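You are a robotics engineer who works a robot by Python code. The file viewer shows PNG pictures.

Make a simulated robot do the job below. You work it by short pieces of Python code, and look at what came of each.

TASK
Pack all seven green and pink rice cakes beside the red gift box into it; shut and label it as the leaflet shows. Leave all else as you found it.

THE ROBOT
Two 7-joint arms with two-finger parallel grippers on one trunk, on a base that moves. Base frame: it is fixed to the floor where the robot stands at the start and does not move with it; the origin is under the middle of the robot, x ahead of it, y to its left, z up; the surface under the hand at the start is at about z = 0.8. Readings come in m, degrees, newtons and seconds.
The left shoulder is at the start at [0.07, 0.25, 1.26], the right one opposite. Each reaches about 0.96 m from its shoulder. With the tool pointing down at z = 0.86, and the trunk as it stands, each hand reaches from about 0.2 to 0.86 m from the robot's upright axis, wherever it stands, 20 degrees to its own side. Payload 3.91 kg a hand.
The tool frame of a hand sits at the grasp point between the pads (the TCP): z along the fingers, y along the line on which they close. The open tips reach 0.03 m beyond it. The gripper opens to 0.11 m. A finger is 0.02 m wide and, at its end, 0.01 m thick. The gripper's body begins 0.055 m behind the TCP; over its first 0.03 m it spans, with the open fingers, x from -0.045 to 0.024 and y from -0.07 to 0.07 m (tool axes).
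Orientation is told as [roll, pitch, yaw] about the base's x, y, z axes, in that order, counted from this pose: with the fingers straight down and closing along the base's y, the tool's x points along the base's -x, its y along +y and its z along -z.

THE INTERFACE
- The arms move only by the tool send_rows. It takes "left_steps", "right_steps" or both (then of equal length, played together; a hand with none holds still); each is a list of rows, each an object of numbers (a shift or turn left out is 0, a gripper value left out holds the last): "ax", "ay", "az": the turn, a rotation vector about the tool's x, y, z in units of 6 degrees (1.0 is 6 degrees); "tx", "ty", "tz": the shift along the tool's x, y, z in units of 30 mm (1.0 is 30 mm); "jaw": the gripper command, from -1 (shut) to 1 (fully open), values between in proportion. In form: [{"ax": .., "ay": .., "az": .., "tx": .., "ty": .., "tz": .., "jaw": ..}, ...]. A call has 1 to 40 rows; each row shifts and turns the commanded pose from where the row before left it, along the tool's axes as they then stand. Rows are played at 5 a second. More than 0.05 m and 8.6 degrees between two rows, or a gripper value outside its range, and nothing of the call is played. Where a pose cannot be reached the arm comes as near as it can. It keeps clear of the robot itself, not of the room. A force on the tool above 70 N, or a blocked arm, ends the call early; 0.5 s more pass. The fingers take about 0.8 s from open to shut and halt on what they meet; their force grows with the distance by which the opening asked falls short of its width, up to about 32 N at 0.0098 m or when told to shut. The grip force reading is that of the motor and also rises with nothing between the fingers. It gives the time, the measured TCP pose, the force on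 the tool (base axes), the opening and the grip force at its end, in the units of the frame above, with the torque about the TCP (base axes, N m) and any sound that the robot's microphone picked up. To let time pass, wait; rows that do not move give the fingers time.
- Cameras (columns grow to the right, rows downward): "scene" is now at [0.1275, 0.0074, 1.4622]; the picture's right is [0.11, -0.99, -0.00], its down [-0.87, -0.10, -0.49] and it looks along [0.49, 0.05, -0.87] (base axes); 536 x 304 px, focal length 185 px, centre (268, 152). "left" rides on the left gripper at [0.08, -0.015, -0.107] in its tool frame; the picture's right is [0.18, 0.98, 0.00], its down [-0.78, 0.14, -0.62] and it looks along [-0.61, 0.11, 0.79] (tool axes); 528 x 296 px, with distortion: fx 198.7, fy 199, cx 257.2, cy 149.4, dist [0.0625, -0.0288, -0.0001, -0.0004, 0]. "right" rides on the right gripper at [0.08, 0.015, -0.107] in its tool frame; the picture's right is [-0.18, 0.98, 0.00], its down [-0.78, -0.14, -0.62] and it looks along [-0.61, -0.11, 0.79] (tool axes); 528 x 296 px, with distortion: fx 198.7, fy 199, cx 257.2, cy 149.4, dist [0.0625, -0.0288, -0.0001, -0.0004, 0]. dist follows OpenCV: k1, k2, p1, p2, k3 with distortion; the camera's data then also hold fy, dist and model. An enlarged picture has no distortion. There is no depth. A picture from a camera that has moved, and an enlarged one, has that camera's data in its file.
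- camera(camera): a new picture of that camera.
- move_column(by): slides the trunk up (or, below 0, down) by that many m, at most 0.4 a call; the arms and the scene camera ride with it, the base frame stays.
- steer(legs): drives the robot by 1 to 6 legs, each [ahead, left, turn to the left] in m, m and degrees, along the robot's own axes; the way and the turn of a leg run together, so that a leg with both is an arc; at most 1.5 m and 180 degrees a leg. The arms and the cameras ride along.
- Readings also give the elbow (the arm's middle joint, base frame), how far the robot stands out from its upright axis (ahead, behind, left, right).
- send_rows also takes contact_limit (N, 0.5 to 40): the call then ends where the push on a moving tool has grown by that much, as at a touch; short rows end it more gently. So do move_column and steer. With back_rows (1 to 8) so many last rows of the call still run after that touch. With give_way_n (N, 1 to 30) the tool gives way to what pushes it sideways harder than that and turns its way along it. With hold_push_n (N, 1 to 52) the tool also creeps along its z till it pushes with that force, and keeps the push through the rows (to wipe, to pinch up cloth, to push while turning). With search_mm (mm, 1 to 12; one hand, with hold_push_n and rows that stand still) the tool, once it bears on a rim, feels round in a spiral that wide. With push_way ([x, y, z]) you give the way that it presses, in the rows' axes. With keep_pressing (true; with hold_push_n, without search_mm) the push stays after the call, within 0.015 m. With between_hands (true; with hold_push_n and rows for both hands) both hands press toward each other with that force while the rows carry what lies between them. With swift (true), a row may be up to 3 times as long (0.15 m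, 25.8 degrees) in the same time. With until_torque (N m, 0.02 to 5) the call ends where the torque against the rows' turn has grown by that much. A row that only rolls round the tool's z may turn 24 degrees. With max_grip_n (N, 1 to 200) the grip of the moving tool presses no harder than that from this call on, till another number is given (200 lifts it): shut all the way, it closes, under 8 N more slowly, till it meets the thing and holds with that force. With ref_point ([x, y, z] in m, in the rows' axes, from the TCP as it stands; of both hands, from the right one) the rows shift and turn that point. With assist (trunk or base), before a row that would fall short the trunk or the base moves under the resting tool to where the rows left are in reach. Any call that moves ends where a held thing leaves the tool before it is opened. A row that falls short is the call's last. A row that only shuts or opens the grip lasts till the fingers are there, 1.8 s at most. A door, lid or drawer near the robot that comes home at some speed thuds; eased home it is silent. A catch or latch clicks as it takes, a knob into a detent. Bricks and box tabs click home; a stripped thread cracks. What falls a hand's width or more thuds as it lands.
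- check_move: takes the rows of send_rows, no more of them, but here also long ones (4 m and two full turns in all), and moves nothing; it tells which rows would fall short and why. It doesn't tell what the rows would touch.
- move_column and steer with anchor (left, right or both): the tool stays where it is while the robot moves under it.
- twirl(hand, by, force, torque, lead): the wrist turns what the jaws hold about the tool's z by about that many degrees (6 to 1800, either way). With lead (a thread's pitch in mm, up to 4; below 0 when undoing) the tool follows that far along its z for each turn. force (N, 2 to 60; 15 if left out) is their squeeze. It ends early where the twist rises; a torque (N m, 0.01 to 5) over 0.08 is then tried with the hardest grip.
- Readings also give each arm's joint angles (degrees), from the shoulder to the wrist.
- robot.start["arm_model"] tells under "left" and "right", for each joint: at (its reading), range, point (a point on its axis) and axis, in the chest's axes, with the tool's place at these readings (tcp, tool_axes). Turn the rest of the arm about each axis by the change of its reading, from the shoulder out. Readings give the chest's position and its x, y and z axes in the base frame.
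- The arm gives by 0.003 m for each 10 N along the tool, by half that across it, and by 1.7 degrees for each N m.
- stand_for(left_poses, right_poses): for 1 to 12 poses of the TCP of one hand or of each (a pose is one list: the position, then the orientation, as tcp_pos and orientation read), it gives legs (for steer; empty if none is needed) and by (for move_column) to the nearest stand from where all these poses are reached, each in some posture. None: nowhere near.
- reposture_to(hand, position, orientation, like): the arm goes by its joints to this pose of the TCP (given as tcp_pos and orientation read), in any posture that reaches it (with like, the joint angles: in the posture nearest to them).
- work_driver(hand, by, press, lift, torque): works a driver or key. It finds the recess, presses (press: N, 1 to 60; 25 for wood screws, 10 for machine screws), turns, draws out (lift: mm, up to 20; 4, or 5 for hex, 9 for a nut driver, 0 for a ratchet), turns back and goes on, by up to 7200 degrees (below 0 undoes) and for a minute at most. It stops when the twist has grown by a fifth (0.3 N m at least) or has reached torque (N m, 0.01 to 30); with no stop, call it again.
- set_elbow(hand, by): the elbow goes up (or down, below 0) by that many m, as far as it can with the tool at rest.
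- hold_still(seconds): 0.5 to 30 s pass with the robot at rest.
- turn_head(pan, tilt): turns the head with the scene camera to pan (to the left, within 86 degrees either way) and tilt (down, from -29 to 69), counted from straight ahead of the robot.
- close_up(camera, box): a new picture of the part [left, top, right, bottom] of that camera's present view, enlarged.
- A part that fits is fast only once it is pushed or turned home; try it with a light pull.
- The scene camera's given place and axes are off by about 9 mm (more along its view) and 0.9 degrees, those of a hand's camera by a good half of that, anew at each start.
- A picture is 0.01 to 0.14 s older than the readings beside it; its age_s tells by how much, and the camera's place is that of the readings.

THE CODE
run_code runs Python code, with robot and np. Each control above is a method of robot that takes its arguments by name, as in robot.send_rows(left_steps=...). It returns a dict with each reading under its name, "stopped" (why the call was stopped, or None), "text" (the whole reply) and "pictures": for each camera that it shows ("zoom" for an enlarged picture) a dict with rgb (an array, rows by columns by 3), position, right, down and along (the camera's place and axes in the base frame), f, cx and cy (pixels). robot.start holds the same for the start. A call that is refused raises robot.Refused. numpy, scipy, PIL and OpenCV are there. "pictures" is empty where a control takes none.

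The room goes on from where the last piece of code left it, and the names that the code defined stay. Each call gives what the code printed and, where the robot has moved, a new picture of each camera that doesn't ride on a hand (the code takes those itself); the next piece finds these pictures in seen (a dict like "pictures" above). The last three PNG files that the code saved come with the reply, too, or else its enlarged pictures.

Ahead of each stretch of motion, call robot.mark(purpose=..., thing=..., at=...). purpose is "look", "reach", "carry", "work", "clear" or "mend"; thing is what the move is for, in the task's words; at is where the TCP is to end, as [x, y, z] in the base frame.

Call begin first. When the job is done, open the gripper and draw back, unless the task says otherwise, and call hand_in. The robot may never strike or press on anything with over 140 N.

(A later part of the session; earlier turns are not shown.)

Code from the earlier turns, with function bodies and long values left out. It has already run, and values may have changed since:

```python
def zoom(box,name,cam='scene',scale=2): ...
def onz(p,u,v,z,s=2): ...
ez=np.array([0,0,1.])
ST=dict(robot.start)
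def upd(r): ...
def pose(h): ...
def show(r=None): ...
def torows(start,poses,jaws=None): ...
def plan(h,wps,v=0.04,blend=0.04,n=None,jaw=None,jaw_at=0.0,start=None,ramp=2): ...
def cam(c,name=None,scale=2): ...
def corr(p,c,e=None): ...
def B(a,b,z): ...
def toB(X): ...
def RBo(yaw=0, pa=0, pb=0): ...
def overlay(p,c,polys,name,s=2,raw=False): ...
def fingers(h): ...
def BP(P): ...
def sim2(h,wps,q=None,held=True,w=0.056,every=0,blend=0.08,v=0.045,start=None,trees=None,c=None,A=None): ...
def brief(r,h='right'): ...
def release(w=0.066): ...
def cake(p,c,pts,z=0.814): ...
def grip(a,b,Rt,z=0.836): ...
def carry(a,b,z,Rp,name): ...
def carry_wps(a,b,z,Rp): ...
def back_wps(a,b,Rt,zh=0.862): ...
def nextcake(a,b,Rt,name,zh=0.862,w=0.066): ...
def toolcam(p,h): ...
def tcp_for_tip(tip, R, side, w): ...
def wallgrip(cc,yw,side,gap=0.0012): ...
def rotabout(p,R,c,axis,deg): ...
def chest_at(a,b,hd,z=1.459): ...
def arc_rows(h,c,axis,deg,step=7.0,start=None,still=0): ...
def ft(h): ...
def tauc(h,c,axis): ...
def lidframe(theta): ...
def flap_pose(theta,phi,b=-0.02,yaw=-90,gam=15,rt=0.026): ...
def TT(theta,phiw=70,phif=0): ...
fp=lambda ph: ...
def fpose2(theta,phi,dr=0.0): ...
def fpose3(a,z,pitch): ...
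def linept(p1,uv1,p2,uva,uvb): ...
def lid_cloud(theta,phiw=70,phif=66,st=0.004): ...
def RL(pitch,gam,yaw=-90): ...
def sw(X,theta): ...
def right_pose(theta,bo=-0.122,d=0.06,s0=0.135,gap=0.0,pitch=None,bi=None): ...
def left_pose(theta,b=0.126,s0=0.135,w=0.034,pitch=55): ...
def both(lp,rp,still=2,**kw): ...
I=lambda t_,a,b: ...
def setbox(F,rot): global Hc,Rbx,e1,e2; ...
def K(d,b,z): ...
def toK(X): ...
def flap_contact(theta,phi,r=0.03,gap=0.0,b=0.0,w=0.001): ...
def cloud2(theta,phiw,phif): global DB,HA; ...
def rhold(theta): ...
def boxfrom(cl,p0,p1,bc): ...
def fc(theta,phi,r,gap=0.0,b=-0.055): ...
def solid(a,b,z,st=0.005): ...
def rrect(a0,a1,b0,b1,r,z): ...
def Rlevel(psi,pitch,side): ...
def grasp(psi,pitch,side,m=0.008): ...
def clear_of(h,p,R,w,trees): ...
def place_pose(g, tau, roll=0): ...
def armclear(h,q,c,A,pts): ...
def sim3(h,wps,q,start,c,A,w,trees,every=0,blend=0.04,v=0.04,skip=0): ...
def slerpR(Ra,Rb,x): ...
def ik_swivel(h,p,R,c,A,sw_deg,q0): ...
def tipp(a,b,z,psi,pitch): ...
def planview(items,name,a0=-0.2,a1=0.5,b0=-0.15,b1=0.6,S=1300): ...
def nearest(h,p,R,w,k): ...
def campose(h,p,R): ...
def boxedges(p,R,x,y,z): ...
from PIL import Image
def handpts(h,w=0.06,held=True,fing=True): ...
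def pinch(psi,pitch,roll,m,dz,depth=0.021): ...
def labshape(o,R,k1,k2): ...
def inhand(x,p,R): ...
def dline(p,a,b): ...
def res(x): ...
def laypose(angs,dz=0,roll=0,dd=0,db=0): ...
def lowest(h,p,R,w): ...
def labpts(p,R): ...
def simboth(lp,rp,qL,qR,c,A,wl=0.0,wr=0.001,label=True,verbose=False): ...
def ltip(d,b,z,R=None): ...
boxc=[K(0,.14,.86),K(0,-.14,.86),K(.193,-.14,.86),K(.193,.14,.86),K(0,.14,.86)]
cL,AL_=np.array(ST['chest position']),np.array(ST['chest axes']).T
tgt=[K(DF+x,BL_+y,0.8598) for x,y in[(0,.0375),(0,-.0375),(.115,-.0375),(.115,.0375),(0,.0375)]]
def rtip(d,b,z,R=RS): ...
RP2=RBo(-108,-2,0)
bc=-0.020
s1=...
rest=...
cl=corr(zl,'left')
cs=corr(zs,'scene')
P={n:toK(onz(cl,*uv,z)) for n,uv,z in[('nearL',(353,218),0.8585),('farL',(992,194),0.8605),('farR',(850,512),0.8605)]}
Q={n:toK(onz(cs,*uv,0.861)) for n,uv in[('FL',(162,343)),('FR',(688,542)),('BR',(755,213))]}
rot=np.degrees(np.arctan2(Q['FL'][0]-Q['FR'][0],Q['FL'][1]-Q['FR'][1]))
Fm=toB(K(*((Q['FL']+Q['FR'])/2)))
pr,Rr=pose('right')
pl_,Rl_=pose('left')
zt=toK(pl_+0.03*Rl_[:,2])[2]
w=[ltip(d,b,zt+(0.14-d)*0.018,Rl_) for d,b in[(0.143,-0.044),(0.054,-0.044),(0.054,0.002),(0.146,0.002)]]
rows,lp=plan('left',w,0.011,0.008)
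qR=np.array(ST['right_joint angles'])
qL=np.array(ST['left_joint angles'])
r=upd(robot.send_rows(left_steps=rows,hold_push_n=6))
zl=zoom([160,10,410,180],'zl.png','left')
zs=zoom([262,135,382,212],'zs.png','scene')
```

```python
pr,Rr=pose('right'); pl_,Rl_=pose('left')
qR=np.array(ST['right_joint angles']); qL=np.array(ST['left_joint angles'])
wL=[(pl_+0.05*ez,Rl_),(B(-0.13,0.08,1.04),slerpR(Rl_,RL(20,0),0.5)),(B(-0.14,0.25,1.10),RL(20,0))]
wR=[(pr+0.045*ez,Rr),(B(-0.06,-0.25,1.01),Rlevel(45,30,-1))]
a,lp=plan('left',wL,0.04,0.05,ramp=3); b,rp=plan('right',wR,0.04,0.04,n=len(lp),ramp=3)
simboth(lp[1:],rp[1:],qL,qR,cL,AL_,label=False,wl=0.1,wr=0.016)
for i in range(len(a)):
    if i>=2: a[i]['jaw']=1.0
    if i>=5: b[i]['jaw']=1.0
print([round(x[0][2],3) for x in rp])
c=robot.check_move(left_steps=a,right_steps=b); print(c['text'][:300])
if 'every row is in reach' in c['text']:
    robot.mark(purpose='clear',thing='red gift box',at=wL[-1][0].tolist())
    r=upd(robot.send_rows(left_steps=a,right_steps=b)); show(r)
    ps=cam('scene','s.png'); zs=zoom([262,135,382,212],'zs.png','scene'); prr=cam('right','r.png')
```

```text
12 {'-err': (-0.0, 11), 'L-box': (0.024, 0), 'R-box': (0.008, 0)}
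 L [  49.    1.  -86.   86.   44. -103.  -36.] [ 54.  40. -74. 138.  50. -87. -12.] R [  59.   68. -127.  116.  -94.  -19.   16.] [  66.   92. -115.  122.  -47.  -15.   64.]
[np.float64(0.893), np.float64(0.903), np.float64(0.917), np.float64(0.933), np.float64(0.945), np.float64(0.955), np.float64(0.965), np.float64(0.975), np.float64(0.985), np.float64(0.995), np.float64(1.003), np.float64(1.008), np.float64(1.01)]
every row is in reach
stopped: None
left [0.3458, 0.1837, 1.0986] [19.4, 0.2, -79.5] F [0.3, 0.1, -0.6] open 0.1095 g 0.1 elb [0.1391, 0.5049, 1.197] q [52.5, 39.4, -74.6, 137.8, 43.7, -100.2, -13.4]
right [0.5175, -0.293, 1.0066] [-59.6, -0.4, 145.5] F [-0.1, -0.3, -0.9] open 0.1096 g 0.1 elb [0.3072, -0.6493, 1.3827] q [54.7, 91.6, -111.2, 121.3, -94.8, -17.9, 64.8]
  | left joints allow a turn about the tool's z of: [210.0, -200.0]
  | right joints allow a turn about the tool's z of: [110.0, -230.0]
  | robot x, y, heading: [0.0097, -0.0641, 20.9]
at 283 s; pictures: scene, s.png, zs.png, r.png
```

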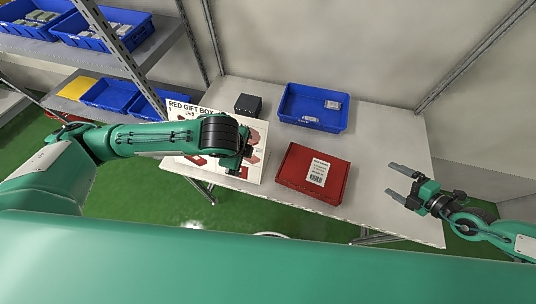

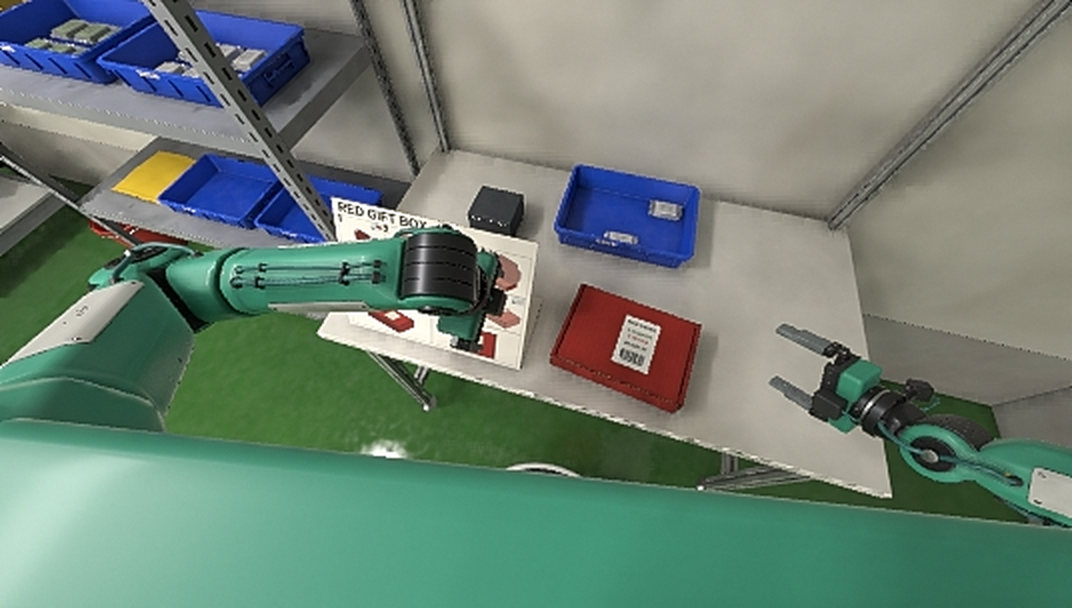

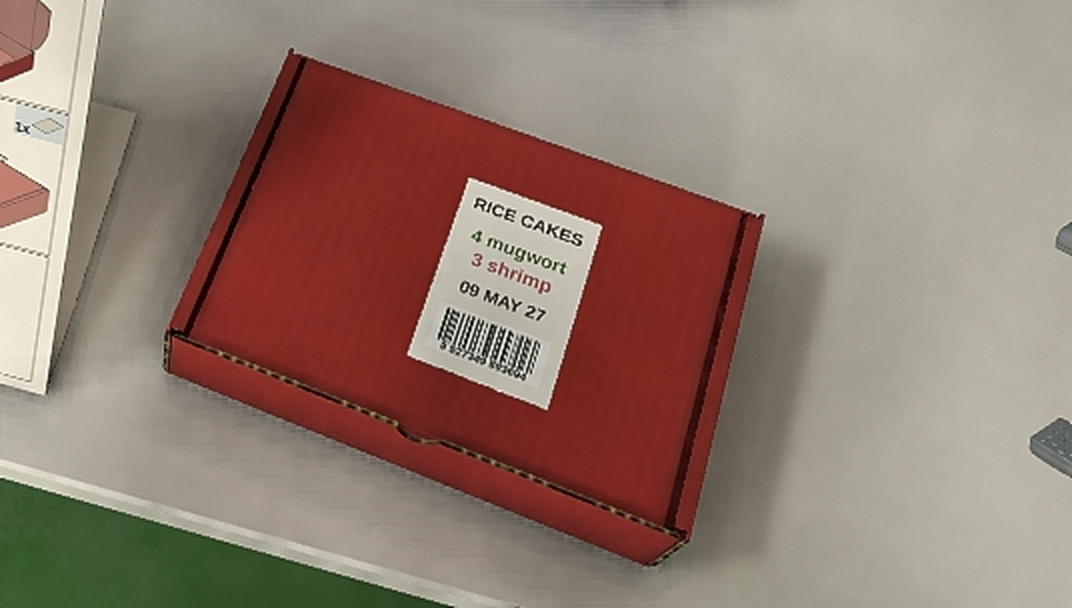

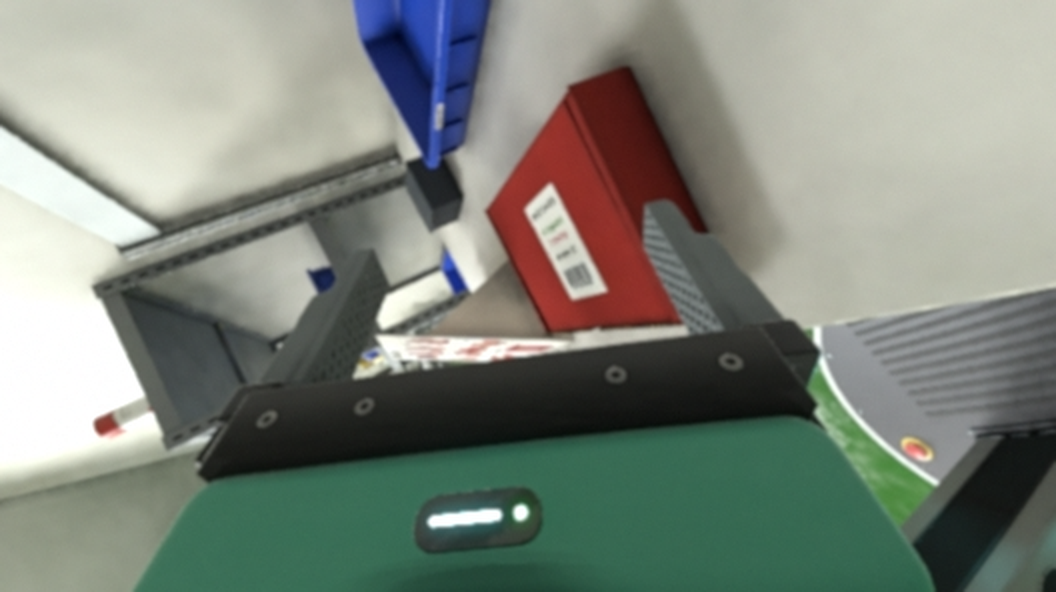

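```python
cs=corr(zs,'scene')
Q={n:toB(onz(cs,*uv,0.861)) for n,uv in[('FL',(166,330)),('FR',(689,538)),('BR',(763,216)),('BL',(290,52))]}
rot=-np.degrees(np.arctan2(Q['FL'][0]-Q['FR'][0],Q['FL'][1]-Q['FR'][1])); Fm=(Q['FL']+Q['FR'])/2; setbox((Fm[0],Fm[1]),rot); print('box heading',rot,'centre',np.mean(list(Q.values()),0).round(3))
Lc=np.array([toK(onz(cs,*uv,z)) for uv,z in[((468,178),.8605),((602,224),.8605),((548,409),.8585),((407,355),.8585)]]); print(Lc.round(4),Lc.mean(0).round(4))
z1=zoom([232,25,362,175],'z1.png','right')
z2=zoom([222,72,362,140],'z2.png','scene')
p0=robot.start['pictures']['scene']; print(robot.start['pictures'].keys())
c2=corr(z2,'scene'); 
polys=[[B(0.233,-0.117,0.873),B(0.487,-0.117,0.873),B(0.487,0.231,0.873),B(0.233,0.231,0.873),B(0.233,-0.117,0.873)],[B(0.219,0.336,0.874),B(0.32,0.336,0.874),B(0.32,0.455,0.874),B(0.219,0.455,0.874),B(0.219,0.336,0.874)],[B(0.027,0.209,1.065),B(0.027,0.62,1.065)]]
overlay(z2,'scene',polys,'z2_o.png'); overlay(p0,'scene',polys,'s0_o.png')
for n in['z1.png','z2_o.png','s0_o.png']: Image.open(n).save(n)
```

```text
box heading -7.375825822777711 centre [-0.012 -0.     0.861]
[[ 0.0411  0.0178  0.8605]
 [ 0.0398 -0.0584  0.8605]
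 [ 0.1546 -0.0588  0.8585]
 [ 0.1549  0.0174  0.8585]] [ 0.0976 -0.0205  0.8595]
dict_keys(['scene', 'right', 'left'])
at 283 s; pictures: z1.png, z2_o.png, s0_o.png
```

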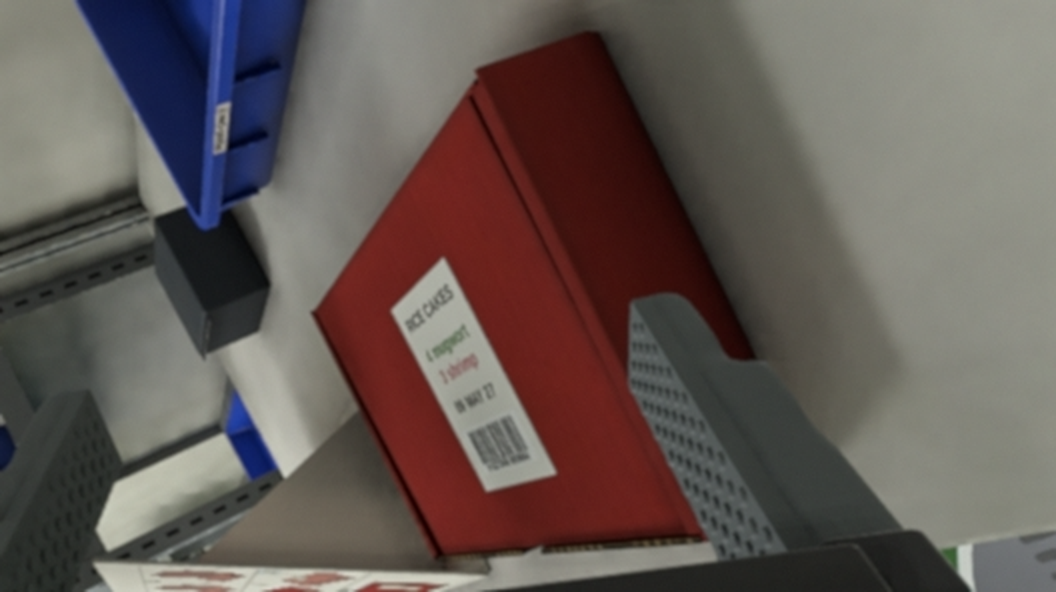

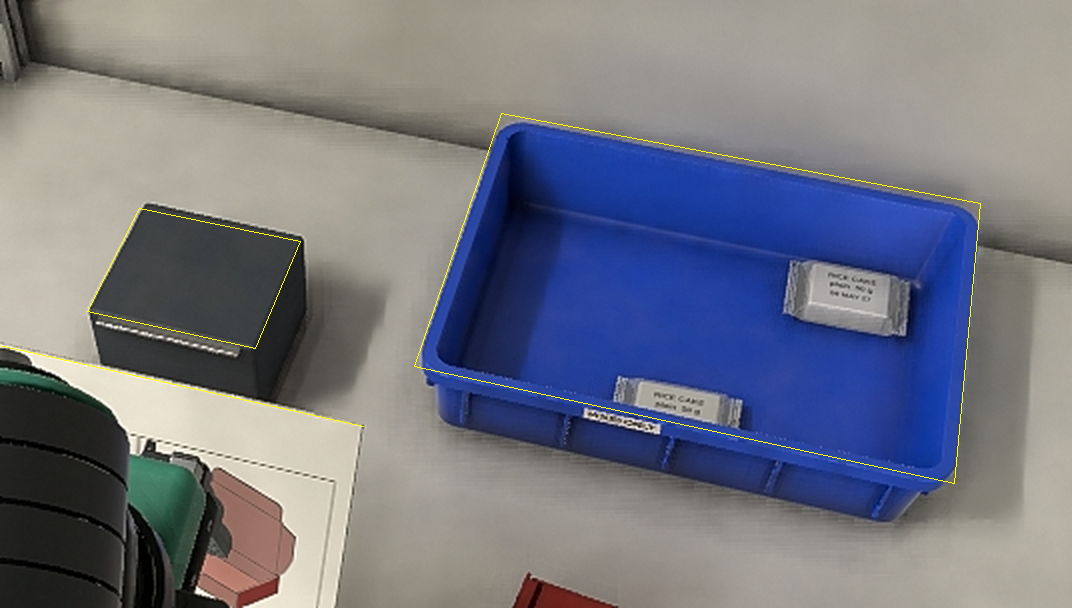

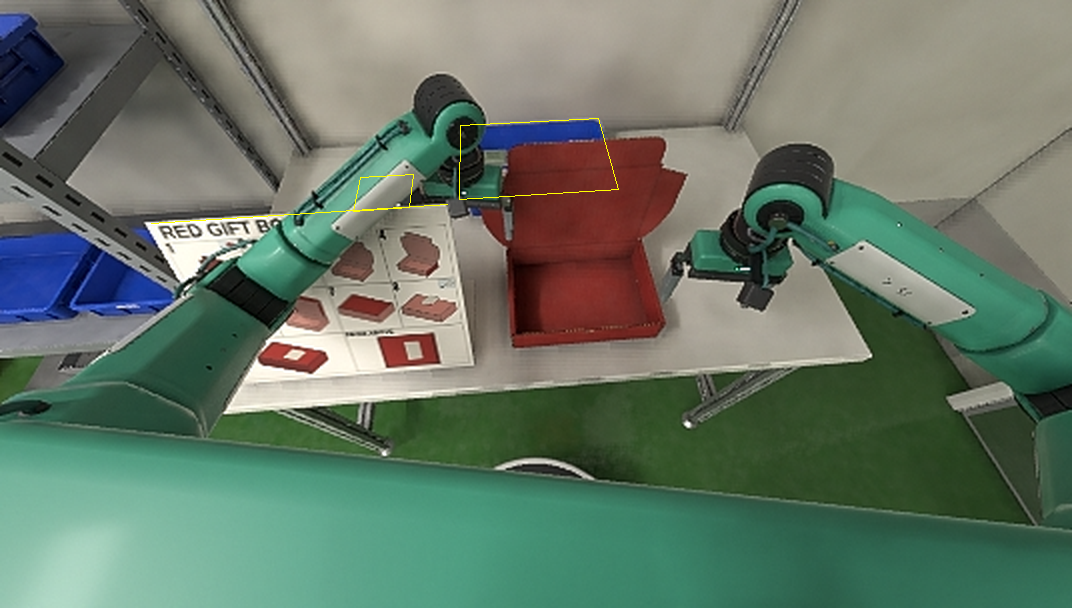

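Request:
hand_in()

```text
Handed in.
```

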